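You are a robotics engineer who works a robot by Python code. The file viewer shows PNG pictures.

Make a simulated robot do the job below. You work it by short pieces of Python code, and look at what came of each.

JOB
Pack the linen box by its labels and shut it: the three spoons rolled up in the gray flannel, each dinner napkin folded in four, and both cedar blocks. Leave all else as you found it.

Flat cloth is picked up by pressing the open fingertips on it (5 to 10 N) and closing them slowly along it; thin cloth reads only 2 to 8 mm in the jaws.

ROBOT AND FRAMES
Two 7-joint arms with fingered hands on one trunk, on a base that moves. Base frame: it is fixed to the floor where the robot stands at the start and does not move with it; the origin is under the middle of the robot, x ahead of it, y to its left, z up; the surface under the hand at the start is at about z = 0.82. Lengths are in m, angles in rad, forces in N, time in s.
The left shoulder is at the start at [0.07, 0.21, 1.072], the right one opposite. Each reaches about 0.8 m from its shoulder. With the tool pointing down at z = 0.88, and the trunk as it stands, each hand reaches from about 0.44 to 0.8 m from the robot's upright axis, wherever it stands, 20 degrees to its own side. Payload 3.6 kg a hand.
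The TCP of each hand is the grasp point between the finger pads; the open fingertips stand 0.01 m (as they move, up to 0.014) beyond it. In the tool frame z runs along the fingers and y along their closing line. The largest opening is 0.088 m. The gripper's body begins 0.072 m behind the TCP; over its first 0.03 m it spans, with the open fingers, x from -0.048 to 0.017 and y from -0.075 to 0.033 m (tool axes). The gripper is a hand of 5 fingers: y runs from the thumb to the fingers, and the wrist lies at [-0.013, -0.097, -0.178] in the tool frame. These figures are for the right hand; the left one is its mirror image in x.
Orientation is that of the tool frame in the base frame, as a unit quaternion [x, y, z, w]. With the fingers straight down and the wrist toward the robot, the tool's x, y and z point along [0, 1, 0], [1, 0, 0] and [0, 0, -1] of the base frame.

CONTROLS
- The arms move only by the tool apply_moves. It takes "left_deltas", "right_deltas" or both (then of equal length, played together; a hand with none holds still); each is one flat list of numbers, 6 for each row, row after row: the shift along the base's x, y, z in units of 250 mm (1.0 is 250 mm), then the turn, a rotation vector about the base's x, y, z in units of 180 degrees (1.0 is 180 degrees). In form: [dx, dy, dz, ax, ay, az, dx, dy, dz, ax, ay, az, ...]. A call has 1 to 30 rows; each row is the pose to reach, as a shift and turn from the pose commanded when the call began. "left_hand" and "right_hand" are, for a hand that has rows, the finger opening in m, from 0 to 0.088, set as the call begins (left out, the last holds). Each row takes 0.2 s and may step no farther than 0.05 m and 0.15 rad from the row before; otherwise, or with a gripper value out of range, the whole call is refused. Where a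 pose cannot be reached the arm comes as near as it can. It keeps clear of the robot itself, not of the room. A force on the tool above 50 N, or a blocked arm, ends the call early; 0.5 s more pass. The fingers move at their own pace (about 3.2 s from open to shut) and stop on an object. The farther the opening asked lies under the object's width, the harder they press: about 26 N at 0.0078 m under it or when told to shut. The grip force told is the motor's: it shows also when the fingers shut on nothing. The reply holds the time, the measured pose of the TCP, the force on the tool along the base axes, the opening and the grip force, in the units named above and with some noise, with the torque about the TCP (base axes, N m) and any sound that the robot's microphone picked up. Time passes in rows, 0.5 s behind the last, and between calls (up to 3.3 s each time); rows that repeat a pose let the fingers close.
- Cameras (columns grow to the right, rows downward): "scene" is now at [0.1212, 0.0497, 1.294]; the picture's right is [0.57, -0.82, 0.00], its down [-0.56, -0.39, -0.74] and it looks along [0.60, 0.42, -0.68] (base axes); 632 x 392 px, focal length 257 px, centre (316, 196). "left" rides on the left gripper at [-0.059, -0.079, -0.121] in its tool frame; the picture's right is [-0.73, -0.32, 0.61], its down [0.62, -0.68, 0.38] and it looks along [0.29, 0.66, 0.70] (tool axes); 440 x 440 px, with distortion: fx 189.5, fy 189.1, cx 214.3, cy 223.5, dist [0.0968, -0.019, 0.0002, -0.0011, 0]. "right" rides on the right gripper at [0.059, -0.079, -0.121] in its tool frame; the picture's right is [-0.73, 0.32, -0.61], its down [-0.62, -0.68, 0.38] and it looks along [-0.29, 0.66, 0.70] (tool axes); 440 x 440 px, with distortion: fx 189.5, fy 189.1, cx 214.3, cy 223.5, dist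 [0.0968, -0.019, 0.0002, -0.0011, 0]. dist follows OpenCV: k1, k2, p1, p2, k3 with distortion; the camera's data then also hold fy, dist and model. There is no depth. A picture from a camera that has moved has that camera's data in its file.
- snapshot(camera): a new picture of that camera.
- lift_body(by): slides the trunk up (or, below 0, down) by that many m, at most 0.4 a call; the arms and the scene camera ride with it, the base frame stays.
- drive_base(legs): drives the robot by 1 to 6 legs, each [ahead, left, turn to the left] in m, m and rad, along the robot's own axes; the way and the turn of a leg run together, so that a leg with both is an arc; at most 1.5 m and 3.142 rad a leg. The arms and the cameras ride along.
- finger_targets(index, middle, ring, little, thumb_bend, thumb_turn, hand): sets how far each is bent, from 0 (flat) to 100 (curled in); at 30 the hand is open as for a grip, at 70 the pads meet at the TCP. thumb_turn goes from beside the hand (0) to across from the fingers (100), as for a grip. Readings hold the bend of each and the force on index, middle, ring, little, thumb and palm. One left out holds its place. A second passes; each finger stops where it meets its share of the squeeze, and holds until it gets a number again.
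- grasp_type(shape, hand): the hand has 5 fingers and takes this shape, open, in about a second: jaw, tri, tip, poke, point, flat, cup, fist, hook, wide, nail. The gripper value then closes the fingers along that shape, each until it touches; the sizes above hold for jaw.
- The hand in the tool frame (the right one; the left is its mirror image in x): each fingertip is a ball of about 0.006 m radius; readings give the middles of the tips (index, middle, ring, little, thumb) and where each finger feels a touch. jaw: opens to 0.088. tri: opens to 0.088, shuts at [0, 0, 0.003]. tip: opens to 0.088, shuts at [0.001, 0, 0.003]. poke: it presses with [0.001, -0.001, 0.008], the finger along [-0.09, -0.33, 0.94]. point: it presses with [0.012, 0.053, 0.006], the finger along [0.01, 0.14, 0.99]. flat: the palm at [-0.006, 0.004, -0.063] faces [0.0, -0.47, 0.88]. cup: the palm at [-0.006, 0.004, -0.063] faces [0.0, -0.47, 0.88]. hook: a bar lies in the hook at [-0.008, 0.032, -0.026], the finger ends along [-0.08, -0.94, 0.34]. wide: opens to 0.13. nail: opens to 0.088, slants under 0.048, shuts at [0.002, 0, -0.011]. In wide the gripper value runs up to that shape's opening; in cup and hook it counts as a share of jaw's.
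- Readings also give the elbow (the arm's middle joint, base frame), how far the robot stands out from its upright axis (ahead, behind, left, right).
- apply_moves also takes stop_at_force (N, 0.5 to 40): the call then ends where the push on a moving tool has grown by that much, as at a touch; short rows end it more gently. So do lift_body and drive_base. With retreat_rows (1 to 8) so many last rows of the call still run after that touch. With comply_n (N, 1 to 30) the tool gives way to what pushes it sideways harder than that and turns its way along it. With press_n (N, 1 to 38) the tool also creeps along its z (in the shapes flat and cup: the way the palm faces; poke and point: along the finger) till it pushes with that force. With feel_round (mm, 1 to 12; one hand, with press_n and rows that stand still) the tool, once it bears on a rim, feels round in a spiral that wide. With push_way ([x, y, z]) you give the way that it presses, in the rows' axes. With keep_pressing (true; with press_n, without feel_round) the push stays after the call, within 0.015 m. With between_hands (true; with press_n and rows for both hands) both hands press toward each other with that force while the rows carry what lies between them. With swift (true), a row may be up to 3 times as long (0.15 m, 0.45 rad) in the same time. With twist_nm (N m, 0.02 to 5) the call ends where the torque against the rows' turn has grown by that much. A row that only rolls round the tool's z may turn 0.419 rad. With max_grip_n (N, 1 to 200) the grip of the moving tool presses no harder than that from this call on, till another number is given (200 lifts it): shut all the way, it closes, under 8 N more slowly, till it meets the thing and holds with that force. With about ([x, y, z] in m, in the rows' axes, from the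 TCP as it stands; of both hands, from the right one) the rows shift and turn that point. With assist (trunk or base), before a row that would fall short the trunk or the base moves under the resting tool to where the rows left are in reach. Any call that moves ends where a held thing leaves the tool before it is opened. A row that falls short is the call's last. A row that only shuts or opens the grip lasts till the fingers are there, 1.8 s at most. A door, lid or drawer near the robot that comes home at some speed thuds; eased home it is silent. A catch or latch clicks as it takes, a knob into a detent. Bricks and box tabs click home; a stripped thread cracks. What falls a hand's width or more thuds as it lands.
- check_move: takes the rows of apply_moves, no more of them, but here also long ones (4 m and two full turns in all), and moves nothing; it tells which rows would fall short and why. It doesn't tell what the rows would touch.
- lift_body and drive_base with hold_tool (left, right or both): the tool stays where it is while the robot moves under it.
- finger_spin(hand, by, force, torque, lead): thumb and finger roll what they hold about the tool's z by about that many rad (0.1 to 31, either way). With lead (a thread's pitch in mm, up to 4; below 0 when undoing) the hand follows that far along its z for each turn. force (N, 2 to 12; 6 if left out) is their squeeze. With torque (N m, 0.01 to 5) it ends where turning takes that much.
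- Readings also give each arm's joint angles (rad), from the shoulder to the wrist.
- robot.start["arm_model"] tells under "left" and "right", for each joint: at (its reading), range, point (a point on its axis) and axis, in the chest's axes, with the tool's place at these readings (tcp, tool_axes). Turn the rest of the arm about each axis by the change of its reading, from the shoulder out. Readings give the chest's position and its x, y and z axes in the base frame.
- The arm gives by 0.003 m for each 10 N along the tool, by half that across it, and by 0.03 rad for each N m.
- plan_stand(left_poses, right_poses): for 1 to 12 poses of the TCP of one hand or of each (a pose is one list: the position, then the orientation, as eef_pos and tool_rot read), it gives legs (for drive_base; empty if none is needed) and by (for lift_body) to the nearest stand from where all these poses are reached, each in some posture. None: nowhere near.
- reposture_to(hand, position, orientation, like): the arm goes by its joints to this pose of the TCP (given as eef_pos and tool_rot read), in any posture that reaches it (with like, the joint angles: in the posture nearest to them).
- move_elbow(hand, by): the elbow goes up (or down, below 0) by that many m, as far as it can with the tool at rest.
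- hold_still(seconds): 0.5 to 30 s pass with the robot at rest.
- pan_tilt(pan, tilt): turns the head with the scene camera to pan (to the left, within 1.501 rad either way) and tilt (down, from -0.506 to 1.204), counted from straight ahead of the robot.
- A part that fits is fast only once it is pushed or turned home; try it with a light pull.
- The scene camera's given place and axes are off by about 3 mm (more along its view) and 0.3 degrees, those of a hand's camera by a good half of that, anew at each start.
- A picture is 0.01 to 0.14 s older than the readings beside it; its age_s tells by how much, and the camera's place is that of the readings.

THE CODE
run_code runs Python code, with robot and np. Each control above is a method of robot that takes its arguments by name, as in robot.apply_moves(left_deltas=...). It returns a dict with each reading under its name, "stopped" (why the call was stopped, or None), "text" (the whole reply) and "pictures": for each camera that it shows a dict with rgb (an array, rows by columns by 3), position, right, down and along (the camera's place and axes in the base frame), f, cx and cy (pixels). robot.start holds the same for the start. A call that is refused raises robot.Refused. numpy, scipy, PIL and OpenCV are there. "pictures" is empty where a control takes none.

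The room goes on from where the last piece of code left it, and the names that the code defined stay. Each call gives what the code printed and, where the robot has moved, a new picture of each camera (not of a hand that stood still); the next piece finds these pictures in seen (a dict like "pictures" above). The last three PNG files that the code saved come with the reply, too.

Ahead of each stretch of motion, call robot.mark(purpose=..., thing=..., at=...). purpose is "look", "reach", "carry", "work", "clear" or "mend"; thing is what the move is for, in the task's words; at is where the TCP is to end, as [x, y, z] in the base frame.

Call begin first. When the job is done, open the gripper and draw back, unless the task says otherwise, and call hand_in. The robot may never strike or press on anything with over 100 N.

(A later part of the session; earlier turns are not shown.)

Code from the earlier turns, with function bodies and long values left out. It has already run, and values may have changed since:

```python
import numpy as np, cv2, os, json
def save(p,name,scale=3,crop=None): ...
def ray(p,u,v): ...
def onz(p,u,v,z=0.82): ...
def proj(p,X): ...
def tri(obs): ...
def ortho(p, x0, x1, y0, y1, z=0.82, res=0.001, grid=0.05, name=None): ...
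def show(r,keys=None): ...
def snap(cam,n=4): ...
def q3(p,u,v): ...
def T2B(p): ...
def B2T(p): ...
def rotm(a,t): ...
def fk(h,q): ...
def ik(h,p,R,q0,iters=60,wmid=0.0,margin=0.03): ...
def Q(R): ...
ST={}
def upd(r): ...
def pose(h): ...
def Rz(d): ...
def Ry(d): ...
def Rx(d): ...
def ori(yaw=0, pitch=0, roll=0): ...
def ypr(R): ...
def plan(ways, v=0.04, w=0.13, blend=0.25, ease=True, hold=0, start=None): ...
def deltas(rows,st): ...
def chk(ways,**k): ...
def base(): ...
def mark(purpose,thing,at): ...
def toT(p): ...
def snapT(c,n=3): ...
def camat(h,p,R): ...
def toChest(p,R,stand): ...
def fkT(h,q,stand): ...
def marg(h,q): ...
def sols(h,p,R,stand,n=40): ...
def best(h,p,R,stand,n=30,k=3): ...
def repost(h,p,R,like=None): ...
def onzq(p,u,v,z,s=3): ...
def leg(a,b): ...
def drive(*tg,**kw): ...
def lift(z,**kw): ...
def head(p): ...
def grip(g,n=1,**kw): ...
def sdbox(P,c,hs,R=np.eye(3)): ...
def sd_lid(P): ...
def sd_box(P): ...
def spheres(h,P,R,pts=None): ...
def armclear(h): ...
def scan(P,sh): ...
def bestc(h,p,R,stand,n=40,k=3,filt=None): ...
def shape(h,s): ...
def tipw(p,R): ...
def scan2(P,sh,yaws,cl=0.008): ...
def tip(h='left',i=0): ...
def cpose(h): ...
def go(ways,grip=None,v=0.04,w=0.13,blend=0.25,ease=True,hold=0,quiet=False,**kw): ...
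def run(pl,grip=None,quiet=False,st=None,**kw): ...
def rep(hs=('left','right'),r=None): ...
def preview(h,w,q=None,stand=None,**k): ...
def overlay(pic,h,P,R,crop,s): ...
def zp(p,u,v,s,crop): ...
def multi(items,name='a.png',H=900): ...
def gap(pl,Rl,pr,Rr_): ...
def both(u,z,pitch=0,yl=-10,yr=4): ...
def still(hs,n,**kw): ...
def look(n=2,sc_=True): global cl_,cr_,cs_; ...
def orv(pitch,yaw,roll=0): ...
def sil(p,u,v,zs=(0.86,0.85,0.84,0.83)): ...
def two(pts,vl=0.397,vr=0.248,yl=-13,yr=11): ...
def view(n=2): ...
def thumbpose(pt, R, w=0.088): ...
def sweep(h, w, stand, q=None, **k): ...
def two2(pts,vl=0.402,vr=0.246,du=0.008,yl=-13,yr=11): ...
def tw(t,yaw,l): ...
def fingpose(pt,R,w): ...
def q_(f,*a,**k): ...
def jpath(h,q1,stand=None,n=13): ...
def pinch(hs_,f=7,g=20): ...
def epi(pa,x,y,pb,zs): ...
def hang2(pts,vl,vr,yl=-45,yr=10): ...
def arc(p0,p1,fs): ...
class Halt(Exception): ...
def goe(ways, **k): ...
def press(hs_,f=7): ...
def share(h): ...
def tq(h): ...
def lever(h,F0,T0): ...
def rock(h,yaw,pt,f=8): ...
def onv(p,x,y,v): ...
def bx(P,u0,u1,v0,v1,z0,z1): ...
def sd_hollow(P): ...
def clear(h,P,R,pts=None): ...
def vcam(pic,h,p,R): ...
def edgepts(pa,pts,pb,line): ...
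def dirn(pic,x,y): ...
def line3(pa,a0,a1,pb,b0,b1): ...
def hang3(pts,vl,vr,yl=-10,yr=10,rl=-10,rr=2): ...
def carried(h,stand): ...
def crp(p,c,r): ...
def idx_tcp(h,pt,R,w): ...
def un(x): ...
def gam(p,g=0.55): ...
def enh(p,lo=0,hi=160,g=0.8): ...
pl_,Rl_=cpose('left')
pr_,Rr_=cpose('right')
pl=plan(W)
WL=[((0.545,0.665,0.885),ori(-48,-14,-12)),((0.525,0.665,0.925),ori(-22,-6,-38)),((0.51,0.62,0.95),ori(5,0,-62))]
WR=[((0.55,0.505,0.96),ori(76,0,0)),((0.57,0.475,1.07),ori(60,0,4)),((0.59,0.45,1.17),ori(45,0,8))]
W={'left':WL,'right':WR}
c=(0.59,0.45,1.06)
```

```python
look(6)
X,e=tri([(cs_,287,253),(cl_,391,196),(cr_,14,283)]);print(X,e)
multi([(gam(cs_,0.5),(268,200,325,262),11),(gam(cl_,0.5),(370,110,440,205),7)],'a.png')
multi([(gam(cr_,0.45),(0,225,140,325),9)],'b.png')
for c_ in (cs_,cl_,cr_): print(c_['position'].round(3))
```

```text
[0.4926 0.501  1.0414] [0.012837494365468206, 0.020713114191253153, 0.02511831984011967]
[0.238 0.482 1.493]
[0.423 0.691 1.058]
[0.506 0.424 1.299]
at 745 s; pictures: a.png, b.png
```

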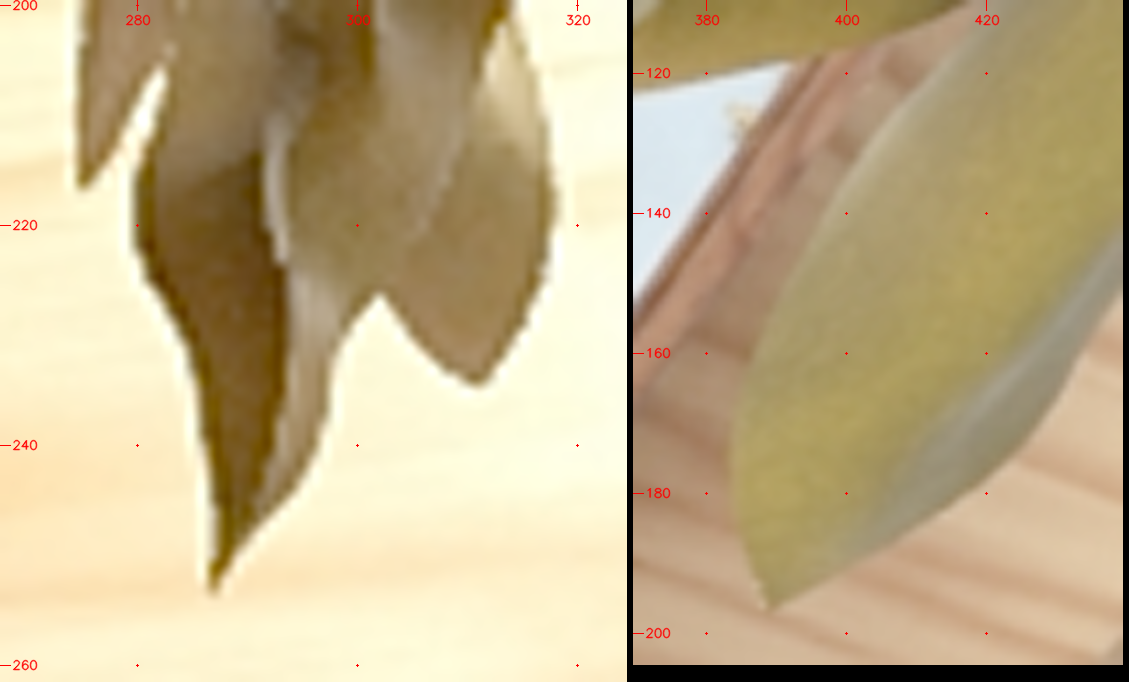

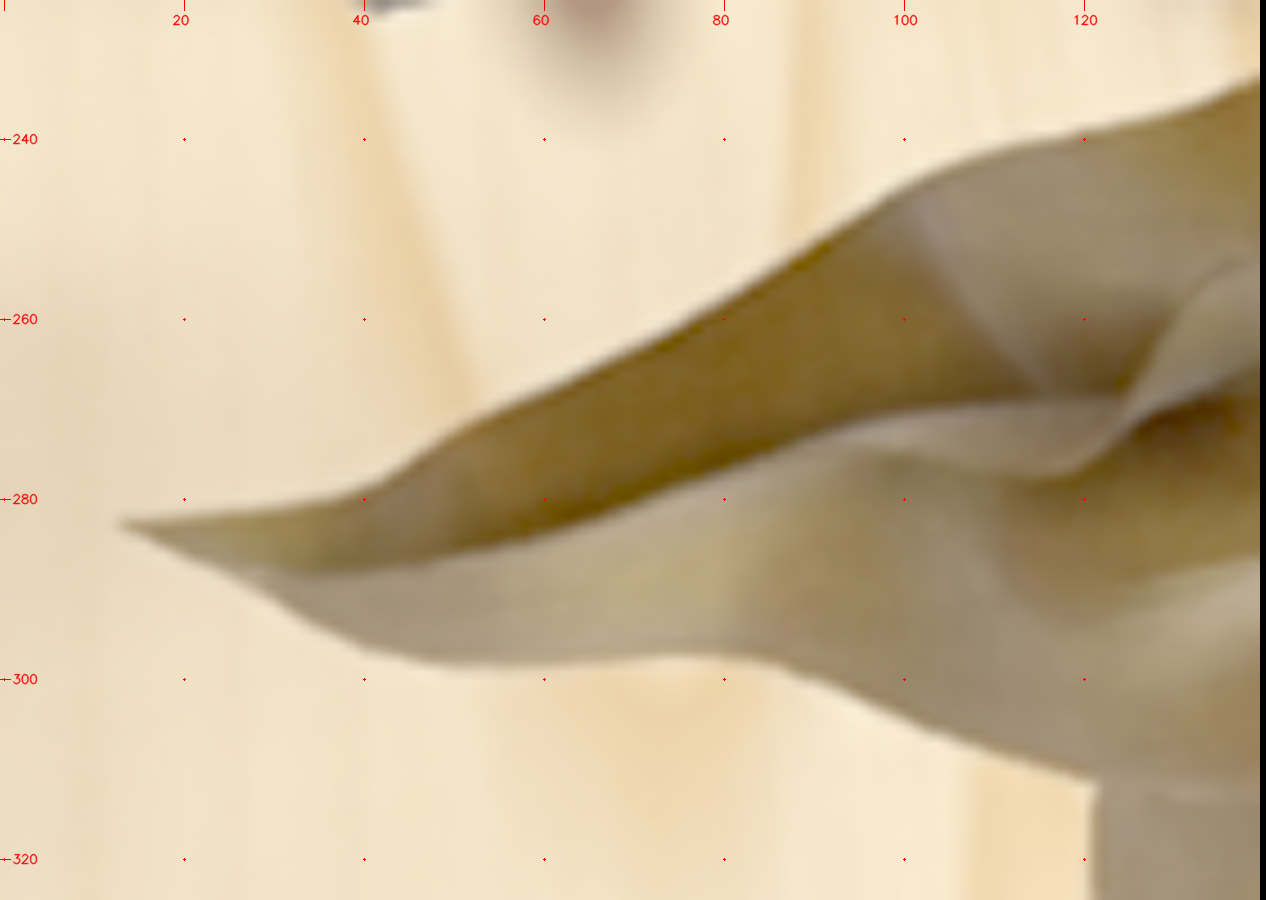

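```python
for nm,ob in dict(C=[(cs_,287,253.5),(cr_,13,283)],A=[(cs_,311,234.5),(cl_,389,196.5)],BD=[(cs_,275,217),(cl_,337,140)]).items():
    X,e=tri(ob);print(nm,X.round(3),np.round(e,4),[proj(c_,np.array([X]))[0].round(0).tolist() for c_ in (cs_,cl_,cr_)])
multi([(gam(cl_,0.55),(320,0,440,210),4.6)],'a.png')
```

```text
C [0.474 0.49  1.088] [0.0019 0.0019] [[288.0, 254.0], [579.0, 152.0], [14.0, 280.0]]
A [0.548 0.436 1.023] [0.0023 0.0023] [[311.0, 235.0], [388.0, 195.0], [121.0, 322.0]]
BD [0.588 0.507 1.05 ] [0.0024 0.0024] [[276.0, 218.0], [336.0, 138.0], [149.0, 251.0]]
at 745 s; pictures: a.png
```

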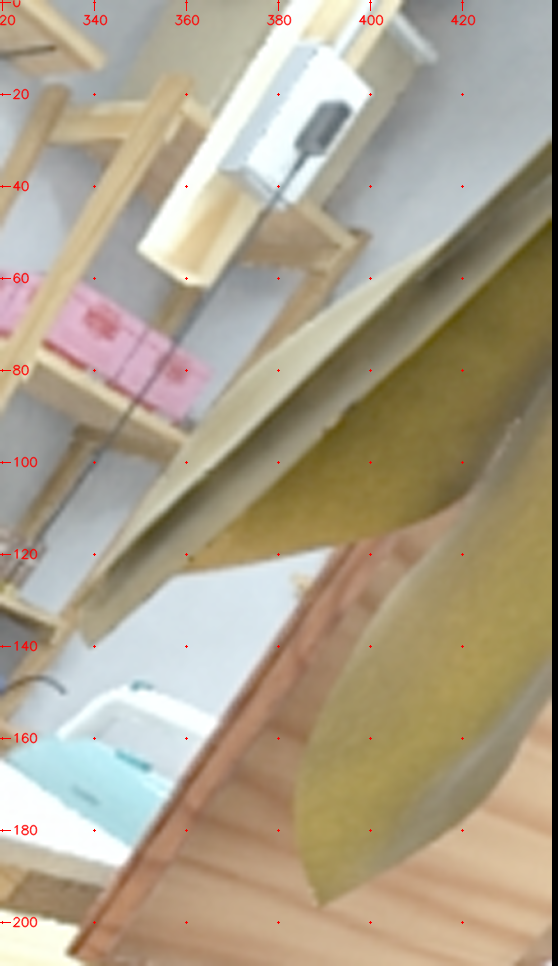

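```python
A=tri([(cs_,311,234.5),(cl_,389,196.5)])[0]
SL=((311,234.5),(303,227));SR=((311,234.5),(316.5,225))
LL_=((389,196.5),(384,178));LR=((389,196.5),(415,180))
for s1,l1,s2,l2 in ((SL,LL_,SR,LR),(SL,LR,SR,LL_)):
    d1,q1=line3(cs_,*s1,cl_,*l1);d2,q2=line3(cs_,*s2,cl_,*l2)
    n=un(np.cross(d1,d2));print(d1.round(2),round(q1,2),d2.round(2),round(q2,2),'angle',np.degrees(np.arccos(d1@d2)).round(),'n',n.round(2),'az',np.degrees(np.arctan2(n[1],n[0])).round())
    print('   right cam',[proj(cr_,np.array([A+d*0.025]))[0].round() for d in (d1,d2)],proj(cr_,np.array([A]))[0].round())
multi([(gam(cr_,0.5),(105,295,185,350),9),(gam(cs_,0.5),(295,195,325,240),11)],'a.png')
```

```text
[0.49 0.62 0.61] 0.94 [-0.04 -0.33  0.94] 0.5 angle 69.0 n [ 0.84 -0.52 -0.15] az -32.0
   right cam [array([133., 302.]), array([125., 328.])] [121. 322.]
[-0.3   0.28  0.91] 0.98 [ 0.76 -0.62  0.21] 0.94 angle 102.0 n [ 0.64  0.77 -0.02] az 50.0
   right cam [array([116., 316.]), array([142., 329.])] [121. 322.]
at 745 s; pictures: a.png
```

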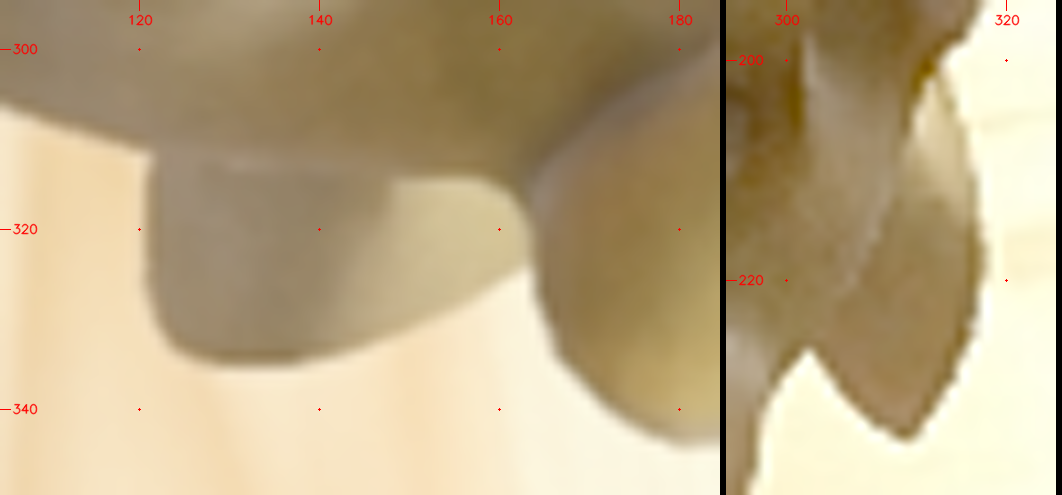

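```python
dg=un(un([0.49,0.62,0.61])+un([-0.04,-0.33,0.94]));print(dg)
P=A+dg*0.017
for yaw in (-30,-20,-10):
  for roll in (-105,-120,-135):
    R=ori(yaw,0,roll);w=[(P-R[:,2]*0.07,R),(P,R)]
    print(yaw,roll,'diag in tool',(R.T@dg).round(2),sweep('left',[pose('left')]+w,base()))
```

```text
[0.2742 0.1765 0.9453]
-30 -105 diag in tool [-0.99  0.15 -0.04] (np.float64(0.0001), np.float64(0.42), np.float64(0.279), array([ 1.1 ,  0.51, -1.88,  1.43,  0.72,  0.84,  2.13]))
-30 -120 diag in tool [-0.96  0.15  0.22] (np.float64(0.0002), np.float64(0.23), np.float64(0.267), array([ 0.95,  0.44, -1.77,  1.3 ,  0.73,  1.02,  2.23]))
-30 -135 diag in tool [-0.87  0.15  0.46] (np.float64(0.0001), np.float64(0.06), np.float64(0.255), array([ 0.82,  0.34, -1.68,  1.18,  0.77,  1.18,  2.33]))
-20 -105 diag in tool [-0.98  0.2  -0.01] (np.float64(0.0001), np.float64(0.42), np.float64(0.284), array([ 0.94,  0.59, -1.69,  1.57,  0.8 ,  0.65,  1.92]))
-20 -120 diag in tool [-0.95  0.2   0.25] (np.float64(0.0001), np.float64(0.4), np.float64(0.272), array([ 0.81,  0.49, -1.61,  1.43,  0.78,  0.87,  2.04]))
-20 -135 diag in tool [-0.85  0.2   0.48] (np.float64(0.0001), np.float64(0.19), np.float64(0.259), array([ 0.7 ,  0.37, -1.54,  1.28,  0.79,  1.07,  2.15]))
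-10 -105 diag in tool [-0.97  0.24  0.03] (np.float64(0.0001), np.float64(0.42), np.float64(0.288), array([ 0.71,  0.61, -1.43,  1.68,  0.89,  0.48,  1.66]))
-10 -120 diag in tool [-0.93  0.24  0.28] (np.float64(0.0001), np.float64(0.42), np.float64(0.278), array([ 0.63,  0.5 , -1.41,  1.52,  0.83,  0.74,  1.83]))
-10 -135 diag in tool [-0.83  0.24  0.51] (np.float64(0.0001), np.float64(0.29), np.float64(0.264), array([ 0.56,  0.37, -1.38,  1.36,  0.81,  0.98,  1.96]))
at 745 s; pictures: none, as the robot has not moved
```

```python
Ra=ori(-22,0,-135);PA=A+dg*0.019-Ra[:,2]*0.003
pre=PA-Ra[:,2]*0.045
W={'left':[((0.555,0.555,0.955),ori(-10,0,-100)),(PA-Ra[:,2]*0.075,ori(-20,0,-130)),(pre,Ra)]}
print(PA,pre)
t=chk(W)
pl=plan(W);print([round(float((lambda C,rad:(C[:,2]-rad).min())(*spheres('left',a[0],a[1]))),3) for a in pl['left']])
if 'every row' in t:
    mark('reach','yellow dinner napkin',PA)
    r=goe(W,grip={'left':0.05},v=0.03)
    look(4)
    multi([(gam(cs_,0.6),crp(cs_,PA,50),6),(gam(cl_,0.6),crp(cl_,PA,100),3.2)],'a.png')
```

```text
[0.5539 0.4414 1.0386] [0.5659 0.4709 1.0068]
every row is in reach
left fingertips at the last pose, as now bent (base frame): [[0.534, 0.527, 1.012], [0.532, 0.517, 1.002], [0.529, 0.51, 0.99], [0.531, 0.507, 0.974], [0.482, 0.539, 1.008]]
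[0.923, 0.917, 0.912, 0.902, 0.882, 0.863, 0.848, 0.835, 0.824, 0.814, 0.811, 0.817]
t 747.9 stopped None 
left [0.5658 0.4707 1.0065] ypr [157.7 179.6 -45.1] F [ 0.4  0.9 -0.6] w 0.0485 gf 0.0 ff [0.1, 0.0, 0.0, 0.1, 0.1, 0.1] q [0.69, 0.36, -1.55, 1.1, 0.7, 1.21, 2.29] el [0.36 0.79 1.05]
at 748 s; pictures: scene, left, a.png
```

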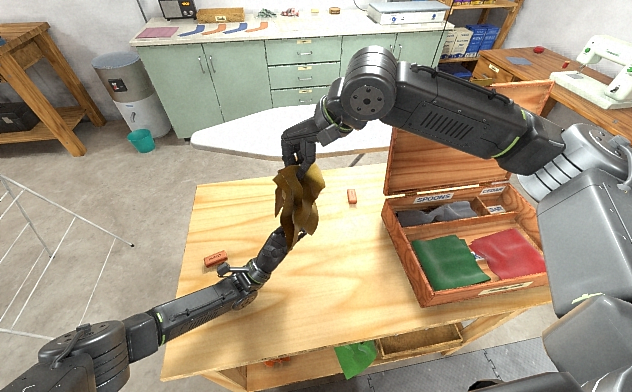

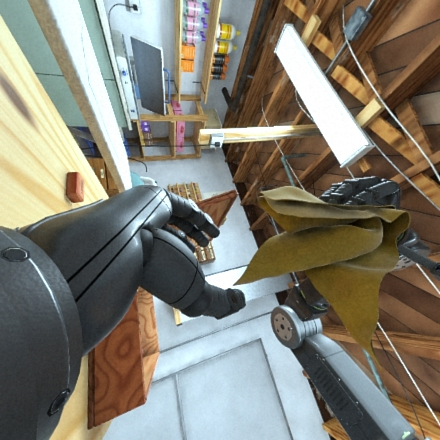

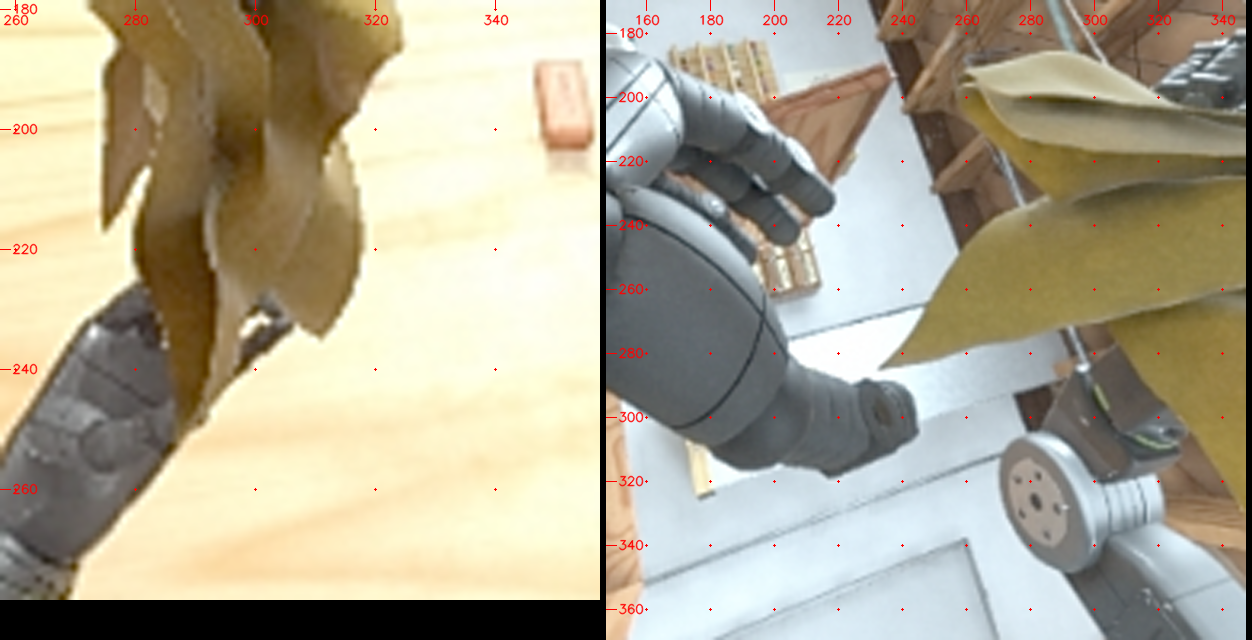

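```python
q=np.array(ST['left_joint angles']);P_,R_,pts=fkT('left',q,base());print(np.round(pts,3))
C,rad=spheres('left',P_,R_,pts);z=C[:,2]-rad;print(z.min(),z.argmin(),rad[z.argmin()],len(z))
print(r['text'][-600:])
A2,e=tri([(cs_,310.7,234.7),(cl_,232.5,285)]);p,R=pose('left');print(A2,e,R.T@(A2-p))
for s1,l1 in ((((310.7,234.7),(303,227)),((232.5,285),(255,255))),(((310.7,234.7),(316.5,225)),((232.5,285),(275,277)))):
    d,q_=line3(cs_,*s1,cl_,*l1);print(d.round(2),round(q_,2),(R.T@d).round(2))
```

```text
[[0.171 0.637 1.278]
 [0.17  0.704 1.278]
 [0.225 0.738 1.212]
 [0.359 0.788 1.049]
 [0.417 0.747 0.982]
 [0.514 0.615 0.87 ]
 [0.532 0.574 0.901]]
0.8148926674443991 0 0.055 30
ertips: [[0.0073, 0.0086, 0.005], [-0.01, 0.0045, 0.004], [-0.0232, 0.0017, 0.0007], [-0.0343, 0.0003, -0.0101], [0.002, -0.0057, 0.0021]]
right_joint angles: [1.463, 0.747, -1.232, 1.981, 1.431, -1.206, 0.501]
right_elbow: [0.411, 0.147, 1.261]
left joints allow a turn about the tool's z of: [0.349, -0.698]
trunk travel left (down, up): [-0.814, 0.126]
robot x, y, heading: [0.0479, 0.5041, 0.123]
stands out: [0.54, 0.27, 0.36, 0.47]
chest position: [0.0541, 0.5037, 1.2828]
chest axes: [[0.9923, 0.1241, -0.0029], [-0.1241, 0.9923, 0.0003], [0.0029, 0.0001, 1.0]]
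head pan, tilt: [-0.188, 0.829]
[0.5479 0.4364 1.0221] [0.0026973631888212585, 0.002697363188821074] [ 0.0161 -0.0039  0.0383]
[0.52 0.6  0.61] 0.96 [-0.96  0.25 -0.1 ]
[-0.05 -0.33  0.94] 0.78 [-0.44  0.07  0.9 ]
at 748 s; pictures: none, as the robot has not moved
```

```python
p,R=cpose('left');tg=p+R@np.array([0.0,-0.001,0.047])
mark('reach','yellow dinner napkin',tg)
r=goe({'left':[(tg,R)]},grip={'left':0.04},v=0.014)
look(3)
multi([(gam(cs_,0.6),crp(cs_,tg,35),8),(gam(cl_,0.6),(170,180,330,340),3.6)],'a.png')
p,R=pose('left');print(proj(cl_,np.array([p+R@[0.016,-0.003,-0.009],p+R@[0,0,0.003]])).round())
```

```text
t 749.9 stopped None 
left [0.5525 0.4399 1.0396] ypr [157.7 179.5 -45.2] F [ 0.7  0.7 -1. ] w 0.0404 gf 0.1 ff [0.1, 0.1, 0.0, 0.0, 0.1, 0.0] q [0.68, 0.38, -1.52, 1.29, 0.73, 1.06, 2.19] el [0.36 0.8  1.05]
[[200. 271.]
 [223. 260.]]
at 750 s; pictures: scene, left, a.png
```

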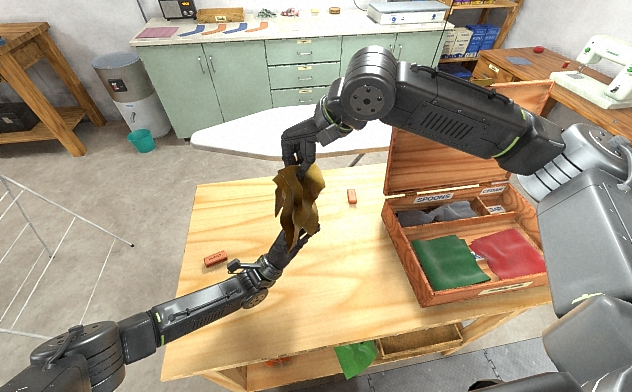

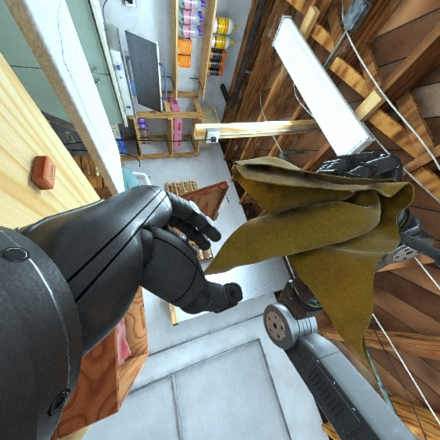

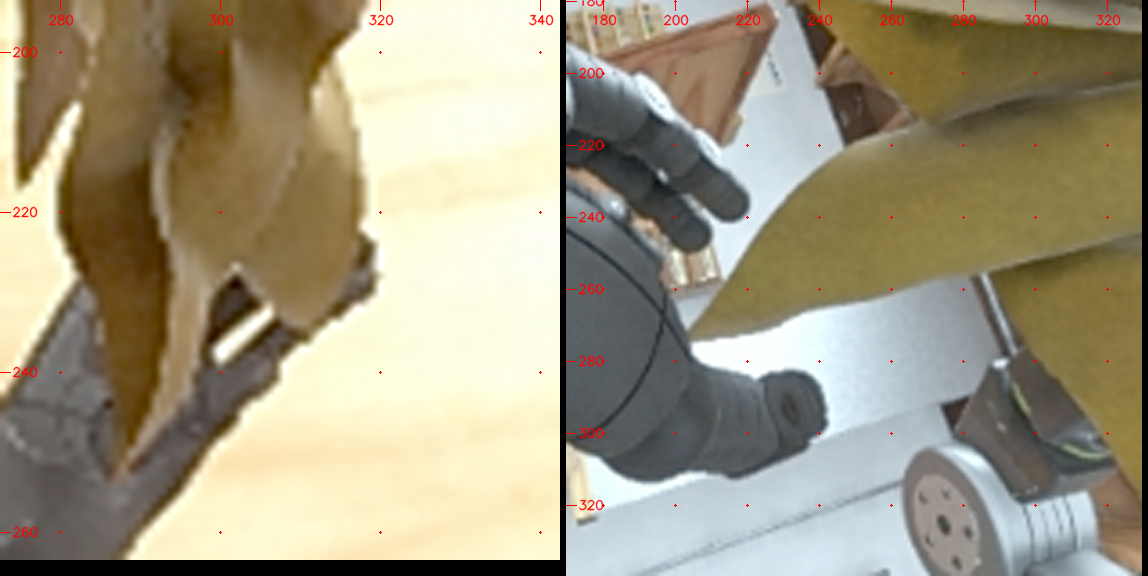

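```python
A3,e=tri([(cs_,310.7,234.5),(cl_,202.5,274)]);print(A3,e,R.T@(A3-p))
print(proj(cs_,np.array([tip('left',i) for i in range(5)]+[p])).round(1))
print(proj(cl_,np.array([tip('left',i) for i in range(5)]+[p])).round(1))
```

```text
[0.5472 0.4364 1.0245] [0.0024171111042366037, 0.0024171111042365213] [ 0.0144 -0.0035 -0.007 ]
[[310.9 218.9]
 [315.2 222.3]
 [318.8 225.8]
 [319.8 229.6]
 [306.3 240.2]
 [308.9 229.8]]
[[216.5 234. ]
 [205.1 242.9]
 [192.8 250.6]
 [174.  254.3]
 [235.9 290.6]
 [220.6 259. ]]
at 750 s; pictures: none, as the robot has not moved
```

```python
p,R=cpose('left');tg=p+R@np.array([-0.001,0.0,0.003])
mark('reach','yellow dinner napkin',tg)
r=run({'left':[(tg,R)]*5},grip={'left':0},st={'left':(p,R)},max_grip_n=12)
if ST['left_finger_force']<8: r=grip({'left':0},n=1,max_grip_n=12)
look(3)
multi([(gam(cs_,0.6),crp(cs_,tg,35),8),(gam(cl_,0.6),(170,180,330,340),3.6)],'a.png')
```

```text
t 751.5 stopped None 
left [0.5515 0.4396 1.0423] ypr [157.7 179.5 -45.2] F [ 1.   0.1 -1.1] w 0.0008 gf 0.0 ff [0.0, 0.0, 0.0, 0.0, 0.0, 0.1] q [0.68, 0.39, -1.52, 1.3, 0.73, 1.05, 2.19] el [0.36 0.8  1.05]
t 752.4 stopped None 
left [0.5515 0.4396 1.0424] ypr [157.7 179.5 -45.2] F [ 1.  -0.  -1.4] w 0.0 gf 12.6 ff [0.1, 0.0, 0.1, 0.1, 0.1, 0.0] q [0.68, 0.39, -1.52, 1.3, 0.73, 1.05, 2.19] el [0.36 0.8  1.05]
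at 753 s; pictures: scene, left, a.png
```

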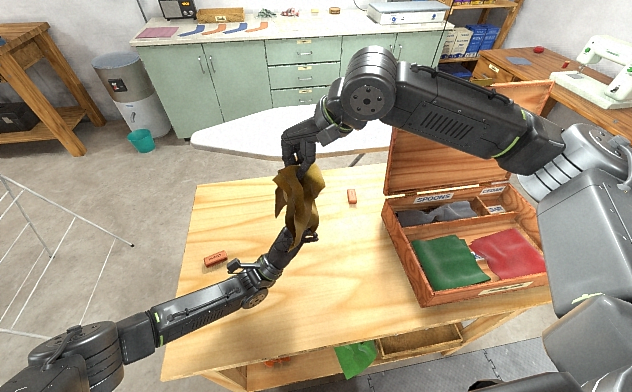

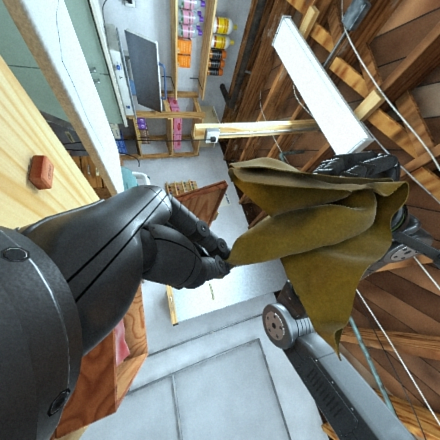

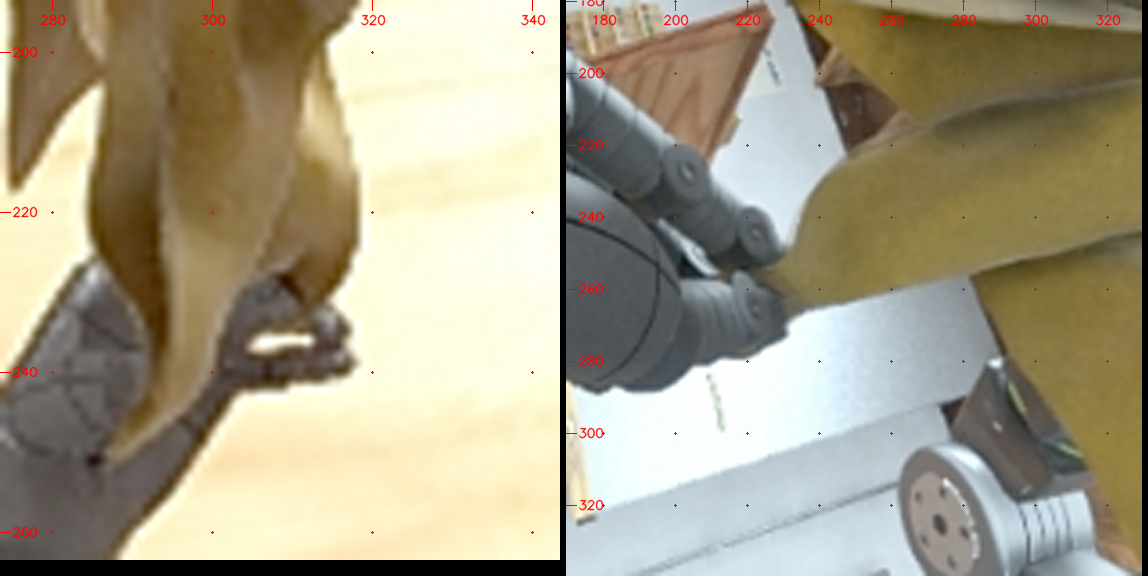

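```python
W1={'left':[((0.555,0.485,1.075),ori(-22,0,-112)),((0.565,0.525,1.135),ori(-22,0,-82)),((0.575,0.54,1.18),ori(-23,0,-55))],
    'right':[((0.59,0.43,1.175),ori(40,0,12)),((0.585,0.42,1.165),ori(32,0,20)),((0.58,0.42,1.14),ori(25,0,28))]}
W2={'left':[((0.58,0.543,1.195),ori(-23,0,-45)),((0.588,0.548,1.22),ori(-24,0,-24)),((0.595,0.552,1.24),ori(-25,0,-2))],
    'right':[((0.577,0.41,1.135),ori(22,0,31)),((0.56,0.37,1.07),ori(4,0,48)),((0.545,0.385,0.985),ori(-15,0,66))]}
W={h:W1[h]+W2[h] for h in W1}
t=chk(W,v=0.03)
pl=plan(W1,v=0.03)
print([round(float(np.linalg.norm(a[0]-b[0])),3) for a,b in zip(pl['left'],pl['right'])])
print([round(float(gap(a[0],a[1],b[0],b[1])),3) for a,b in zip(pl['left'],pl['right'])])
for h in W: print(sweep(h,[pose(h)]+W[h],base()))
print(np.linalg.norm(pose('left')[0]-pose('right')[0]))
```

```text
left hand would fall short: row 15, 16, 17, 18, 19, 20 (row 15: joint 3, 7 at its end (1 is at the shoulder); short by 0.009 m and 0.122 rad; another posture of the arm reaches the last pose; with assist the robot looks for a place from which the rows are in reach)
left fingertips at the last pose, as now bent (base frame): [[0.527, 0.609, 1.238], [0.532, 0.625, 1.235], [0.536, 0.638, 1.238], [0.541, 0.65, 1.249], [0.526, 0.618, 1.238]]
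right fingertips at the last pose, as now bent (base frame): [[0.507, 0.451, 0.989], [0.502, 0.444, 0.974], [0.497, 0.436, 0.963], [0.494, 0.422, 0.957], [0.492, 0.449, 0.987]]
[0.129, 0.122, 0.119, 0.115, 0.109, 0.106, 0.107, 0.109, 0.111, 0.115, 0.122, 0.127]
[0.108, 0.102, 0.095, 0.087, 0.079, 0.073, 0.071, 0.072, 0.074, 0.079, 0.087, 0.092]
(np.float64(0.0253), np.float64(0.03), np.float64(0.26), array([ 2.58,  0.38, -2.54,  1.74, -0.37,  0.55,  2.97]))
(np.float64(0.0002), np.float64(0.2), np.float64(0.109), array([ 0.06,  0.99, -0.7 ,  2.17, -0.06, -0.35,  2.17]))
0.13413180085274345
at 753 s; pictures: scene
```

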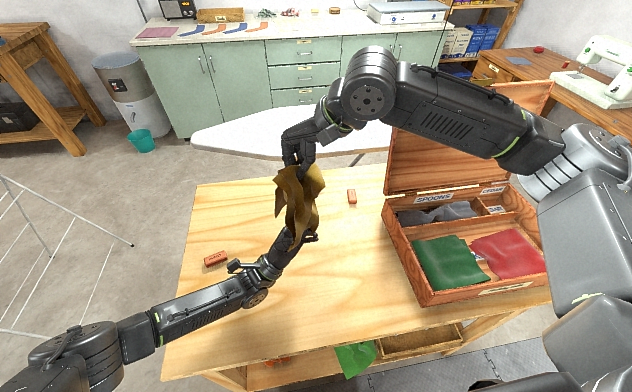

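```python
W1={'left':[((0.55,0.475,1.04),ori(-8,0,-108)),((0.55,0.50,1.045),ori(8,0,-80)),((0.555,0.52,1.075),ori(10,0,-55))],
    'right':[((0.59,0.44,1.16),ori(40,0,12)),((0.585,0.43,1.14),ori(32,0,20)),((0.58,0.415,1.125),ori(25,0,28))]}
W2={'left':[((0.56,0.525,1.095),ori(8,0,-48)),((0.578,0.54,1.17),ori(-6,0,-24)),((0.595,0.552,1.24),ori(-22,0,-2))],
    'right':[((0.577,0.405,1.122),ori(22,0,31)),((0.56,0.365,1.07),ori(4,0,48)),((0.545,0.385,0.985),ori(-15,0,66))]}
W={h:W1[h]+W2[h] for h in W1}
t=chk(W,v=0.03)
pl=plan(W1,v=0.03)
print([round(float(np.linalg.norm(a[0]-b[0])),3) for a,b in zip(pl['left'],pl['right'])])
print([round(float(gap(a[0],a[1],b[0],b[1])),3) for a,b in zip(pl['left'],pl['right'])])
for h in W: print(sweep(h,[pose(h)]+W1[h],base()),sweep(h,[pose(h)]+W[h],base()))
```

```text
every row is in reach
left fingertips at the last pose, as now bent (base frame): [[0.527, 0.609, 1.238], [0.532, 0.625, 1.235], [0.534, 0.638, 1.238], [0.539, 0.651, 1.249], [0.526, 0.618, 1.238]]
right fingertips at the last pose, as now bent (base frame): [[0.507, 0.451, 0.989], [0.502, 0.444, 0.974], [0.497, 0.436, 0.963], [0.494, 0.422, 0.957], [0.492, 0.449, 0.987]]
[0.133, 0.131, 0.131, 0.13, 0.129, 0.127, 0.125, 0.124, 0.122, 0.119, 0.117, 0.118, 0.119]
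[0.111, 0.111, 0.111, 0.11, 0.108, 0.105, 0.103, 0.101, 0.1, 0.097, 0.095, 0.096, 0.097]
(np.float64(0.0001), np.float64(0.18), np.float64(0.26), array([ 0.2 ,  0.41, -0.45,  2.33,  0.46, -1.16,  1.29])) (np.float64(0.0001), np.float64(0.03), np.float64(0.26), array([ 1.8 ,  0.66, -1.39,  1.96,  1.37, -1.38,  0.95]))
(np.float64(0.0002), np.float64(0.2), np.float64(0.242), array([ 1.25,  0.96, -1.2 ,  2.06,  1.4 , -0.97,  0.81])) (np.float64(0.0002), np.float64(0.2), np.float64(0.109), array([ 0.05,  0.99, -0.69,  2.17, -0.05, -0.35,  2.16]))
at 753 s; pictures: scene
```

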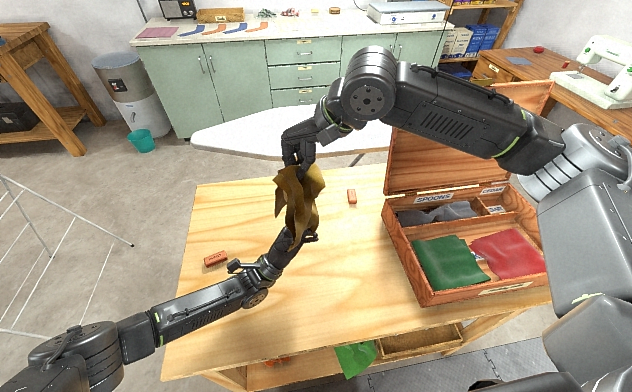

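```python
mark('mend','yellow dinner napkin',W1['left'][-1][0])
r=go(W1,v=0.03)
look(2)
c=(0.565,0.47,1.08)
multi([(gam(cs_,0.6),crp(cs_,c,70),5),(gam(cl_,0.6),(170,130,410,370),2.6)],'a.png')
```

```text
t 756.7 stopped None 
left [0.5552 0.5202 1.0756] ypr [ 10.3   0.7 -55.1] F [ 0.6 -0.9 -0.1] w 0.0 gf 12.1 ff [0.1, 0.1, 0.0, 0.1, 0.1, 0.1] q [0.18, 0.42, -0.46, 2.34, 0.45, -1.15, 1.31] el [0.25 0.82 1.  ]
right [0.5801 0.4149 1.1251] ypr [24.9  0.1 28. ] F [0.3 1.9 0.6] w 0.0 gf 15.3 ff [0.0, 0.0, 0.0, 0.0, 0.0, 0.0] q [1.23, 0.97, -1.19, 2.09, 1.38, -0.96, 0.83] el [0.37 0.05 1.22]
at 757 s; pictures: scene, right, left, a.png
```

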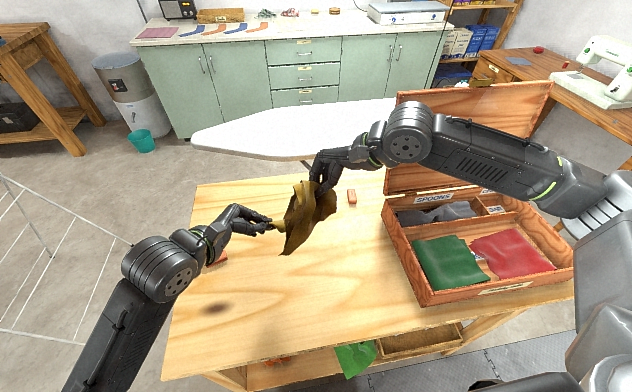

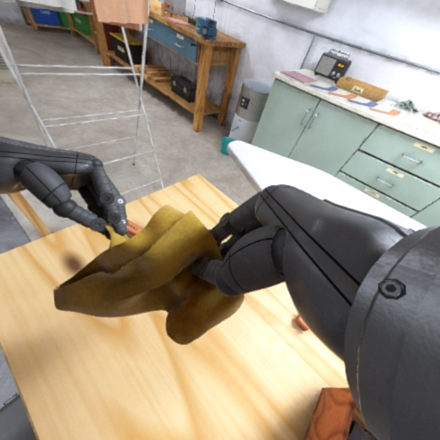

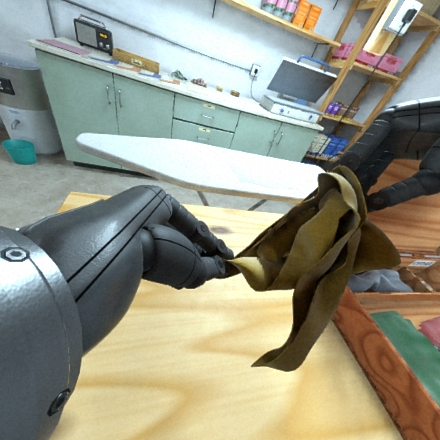

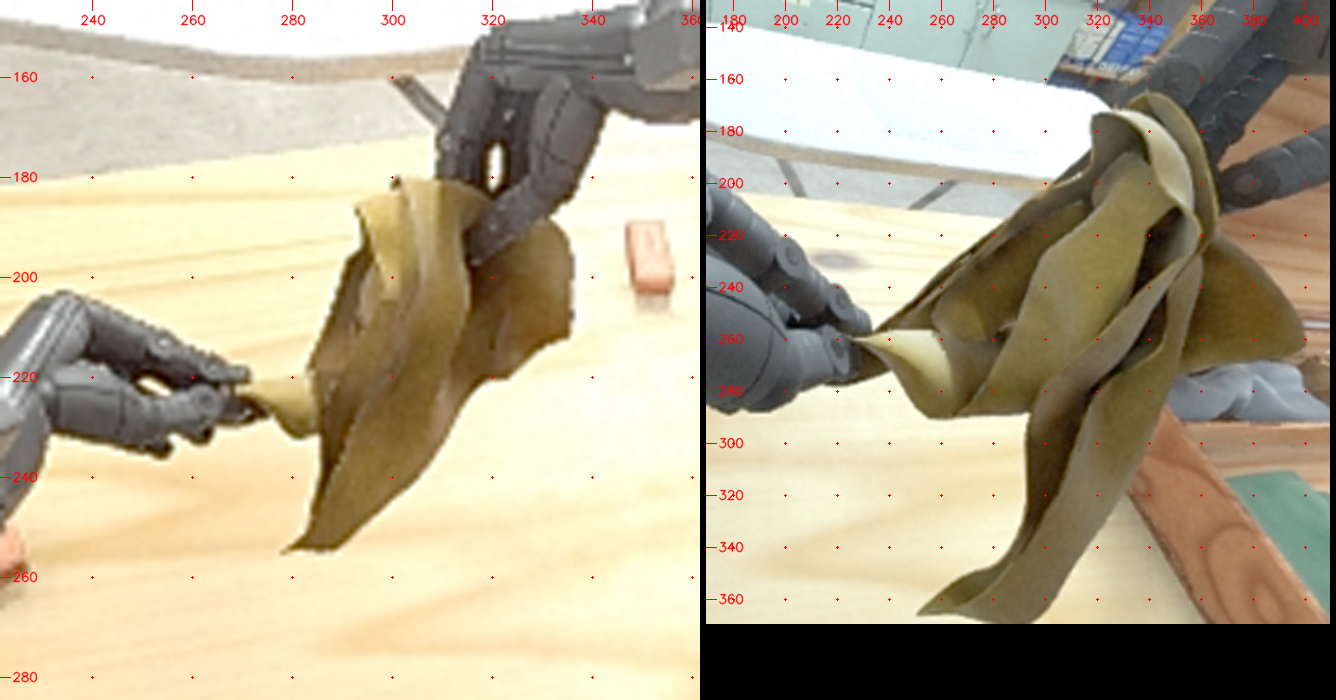

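```python
mark('mend','yellow dinner napkin',W2['left'][-1][0])
r=go(W2,grip={'right':0.045},v=[0.006,0.03,0.03])
upd(robot.hold_still(seconds=1.5))
look(4)
c=(0.595,0.55,1.04)
multi([(gam(cs_,0.55),(190,120,320,300),5),(gam(cl_,0.6),(190,200,400,410),3.4)],'a.png')
multi([(gam(cr_,0.5),(0,0,260,400),2.4)],'b.png')
```

```text
t 760.4 stopped None 
left [0.5962 0.5523 1.24  ] ypr [-22.3  -0.1  -1.9] F [-0.3 -0.4  0.2] w 0.0 gf 12.0 ff [0.0, 0.1, 0.0, 0.1, 0.0, 0.0] q [1.77, 0.67, -1.36, 1.99, 1.35, -1.4, 0.96] el [0.42 0.88 1.34]
right [0.5452 0.3851 0.9849] ypr [-14.6  -0.3  66.2] F [1.2 1.3 2.6] w 0.0455 gf 0.1 ff [0.0, 0.1, 0.0, 0.1, 0.1, 0.1] q [-0.01, 0.97, -0.64, 2.17, -0.05, -0.33, 2.12] el [0.2  0.04 1.09]
at 763 s; pictures: scene, right, left, a.png, b.png
```

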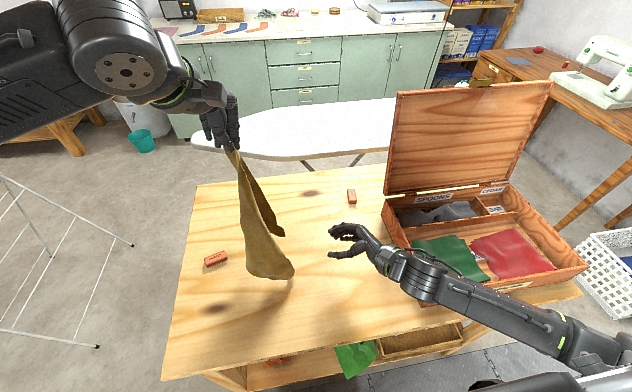

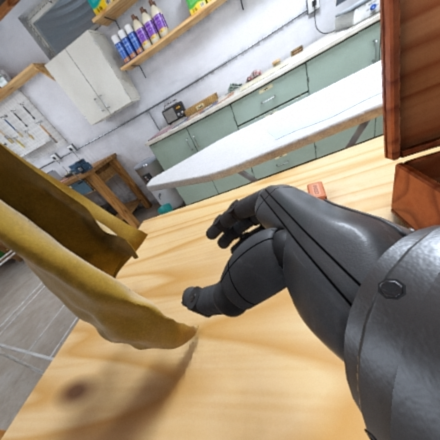

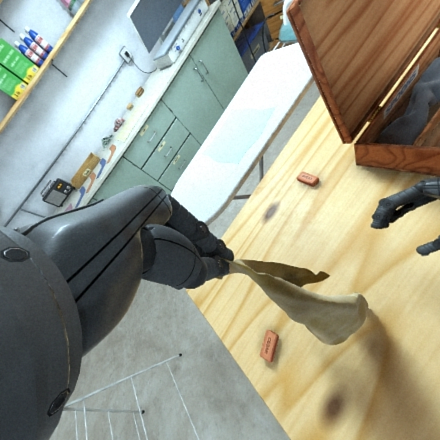

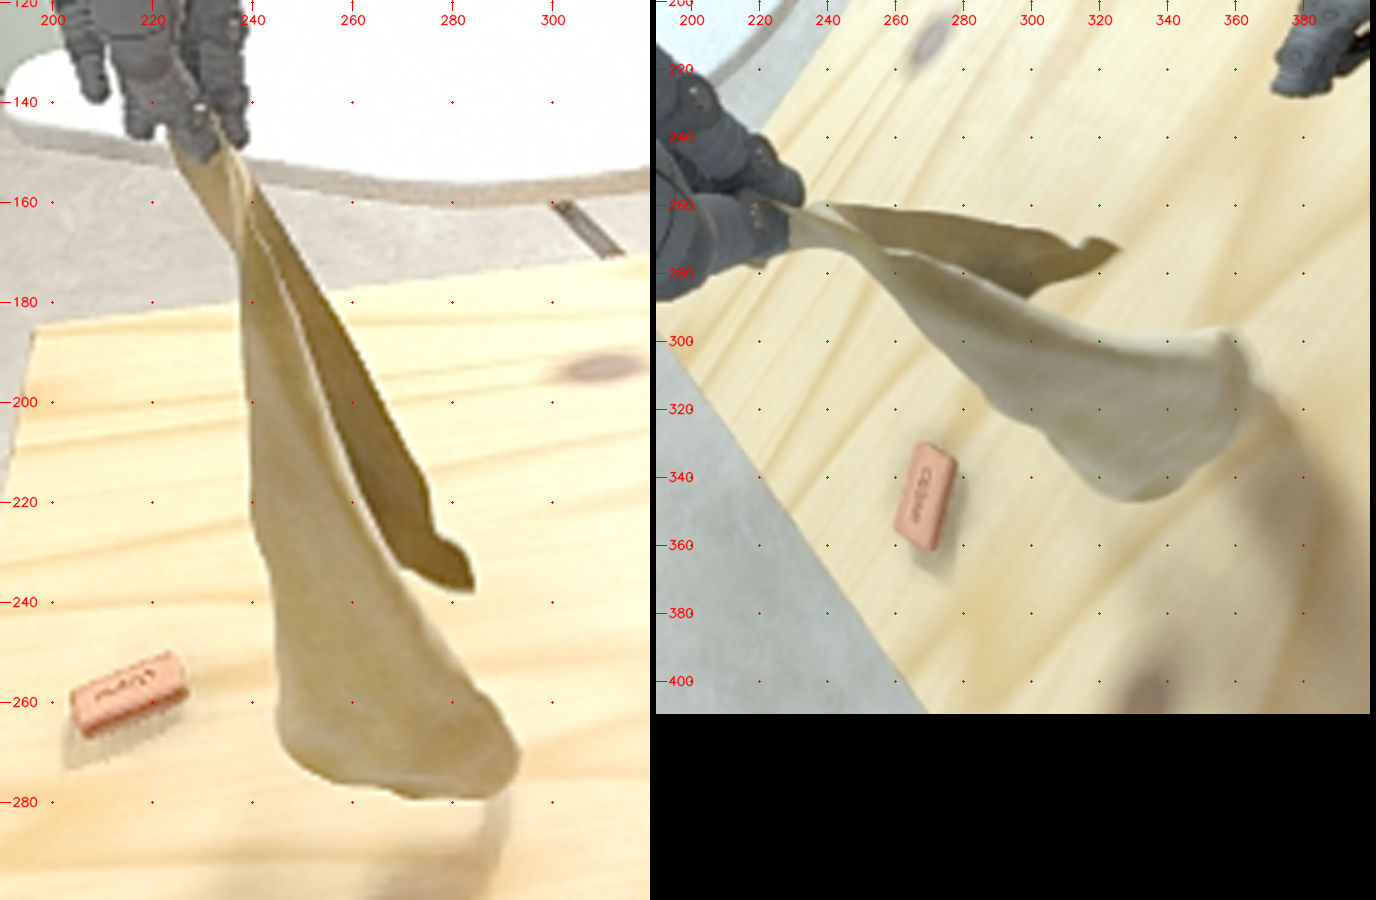

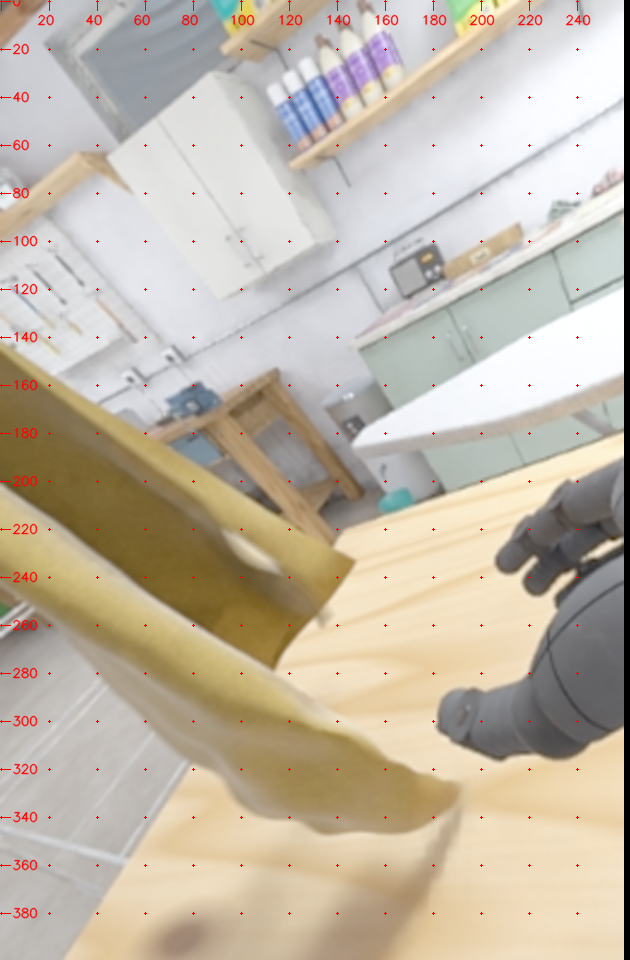

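```python
look(6)
multi([(gam(cr_,0.5),(40,170,170,300),7)],'a.png')
multi([(gam(cs_,0.45),(255,200,300,250),12),(gam(cl_,0.5),(280,245,340,300),11)],'b.png')
for c_ in (cs_,cl_,cr_): print(c_['position'].round(3))
```

```text
[0.238 0.481 1.493]
[0.502 0.532 1.363]
[0.447 0.322 1.088]
at 764 s; pictures: a.png, b.png
```

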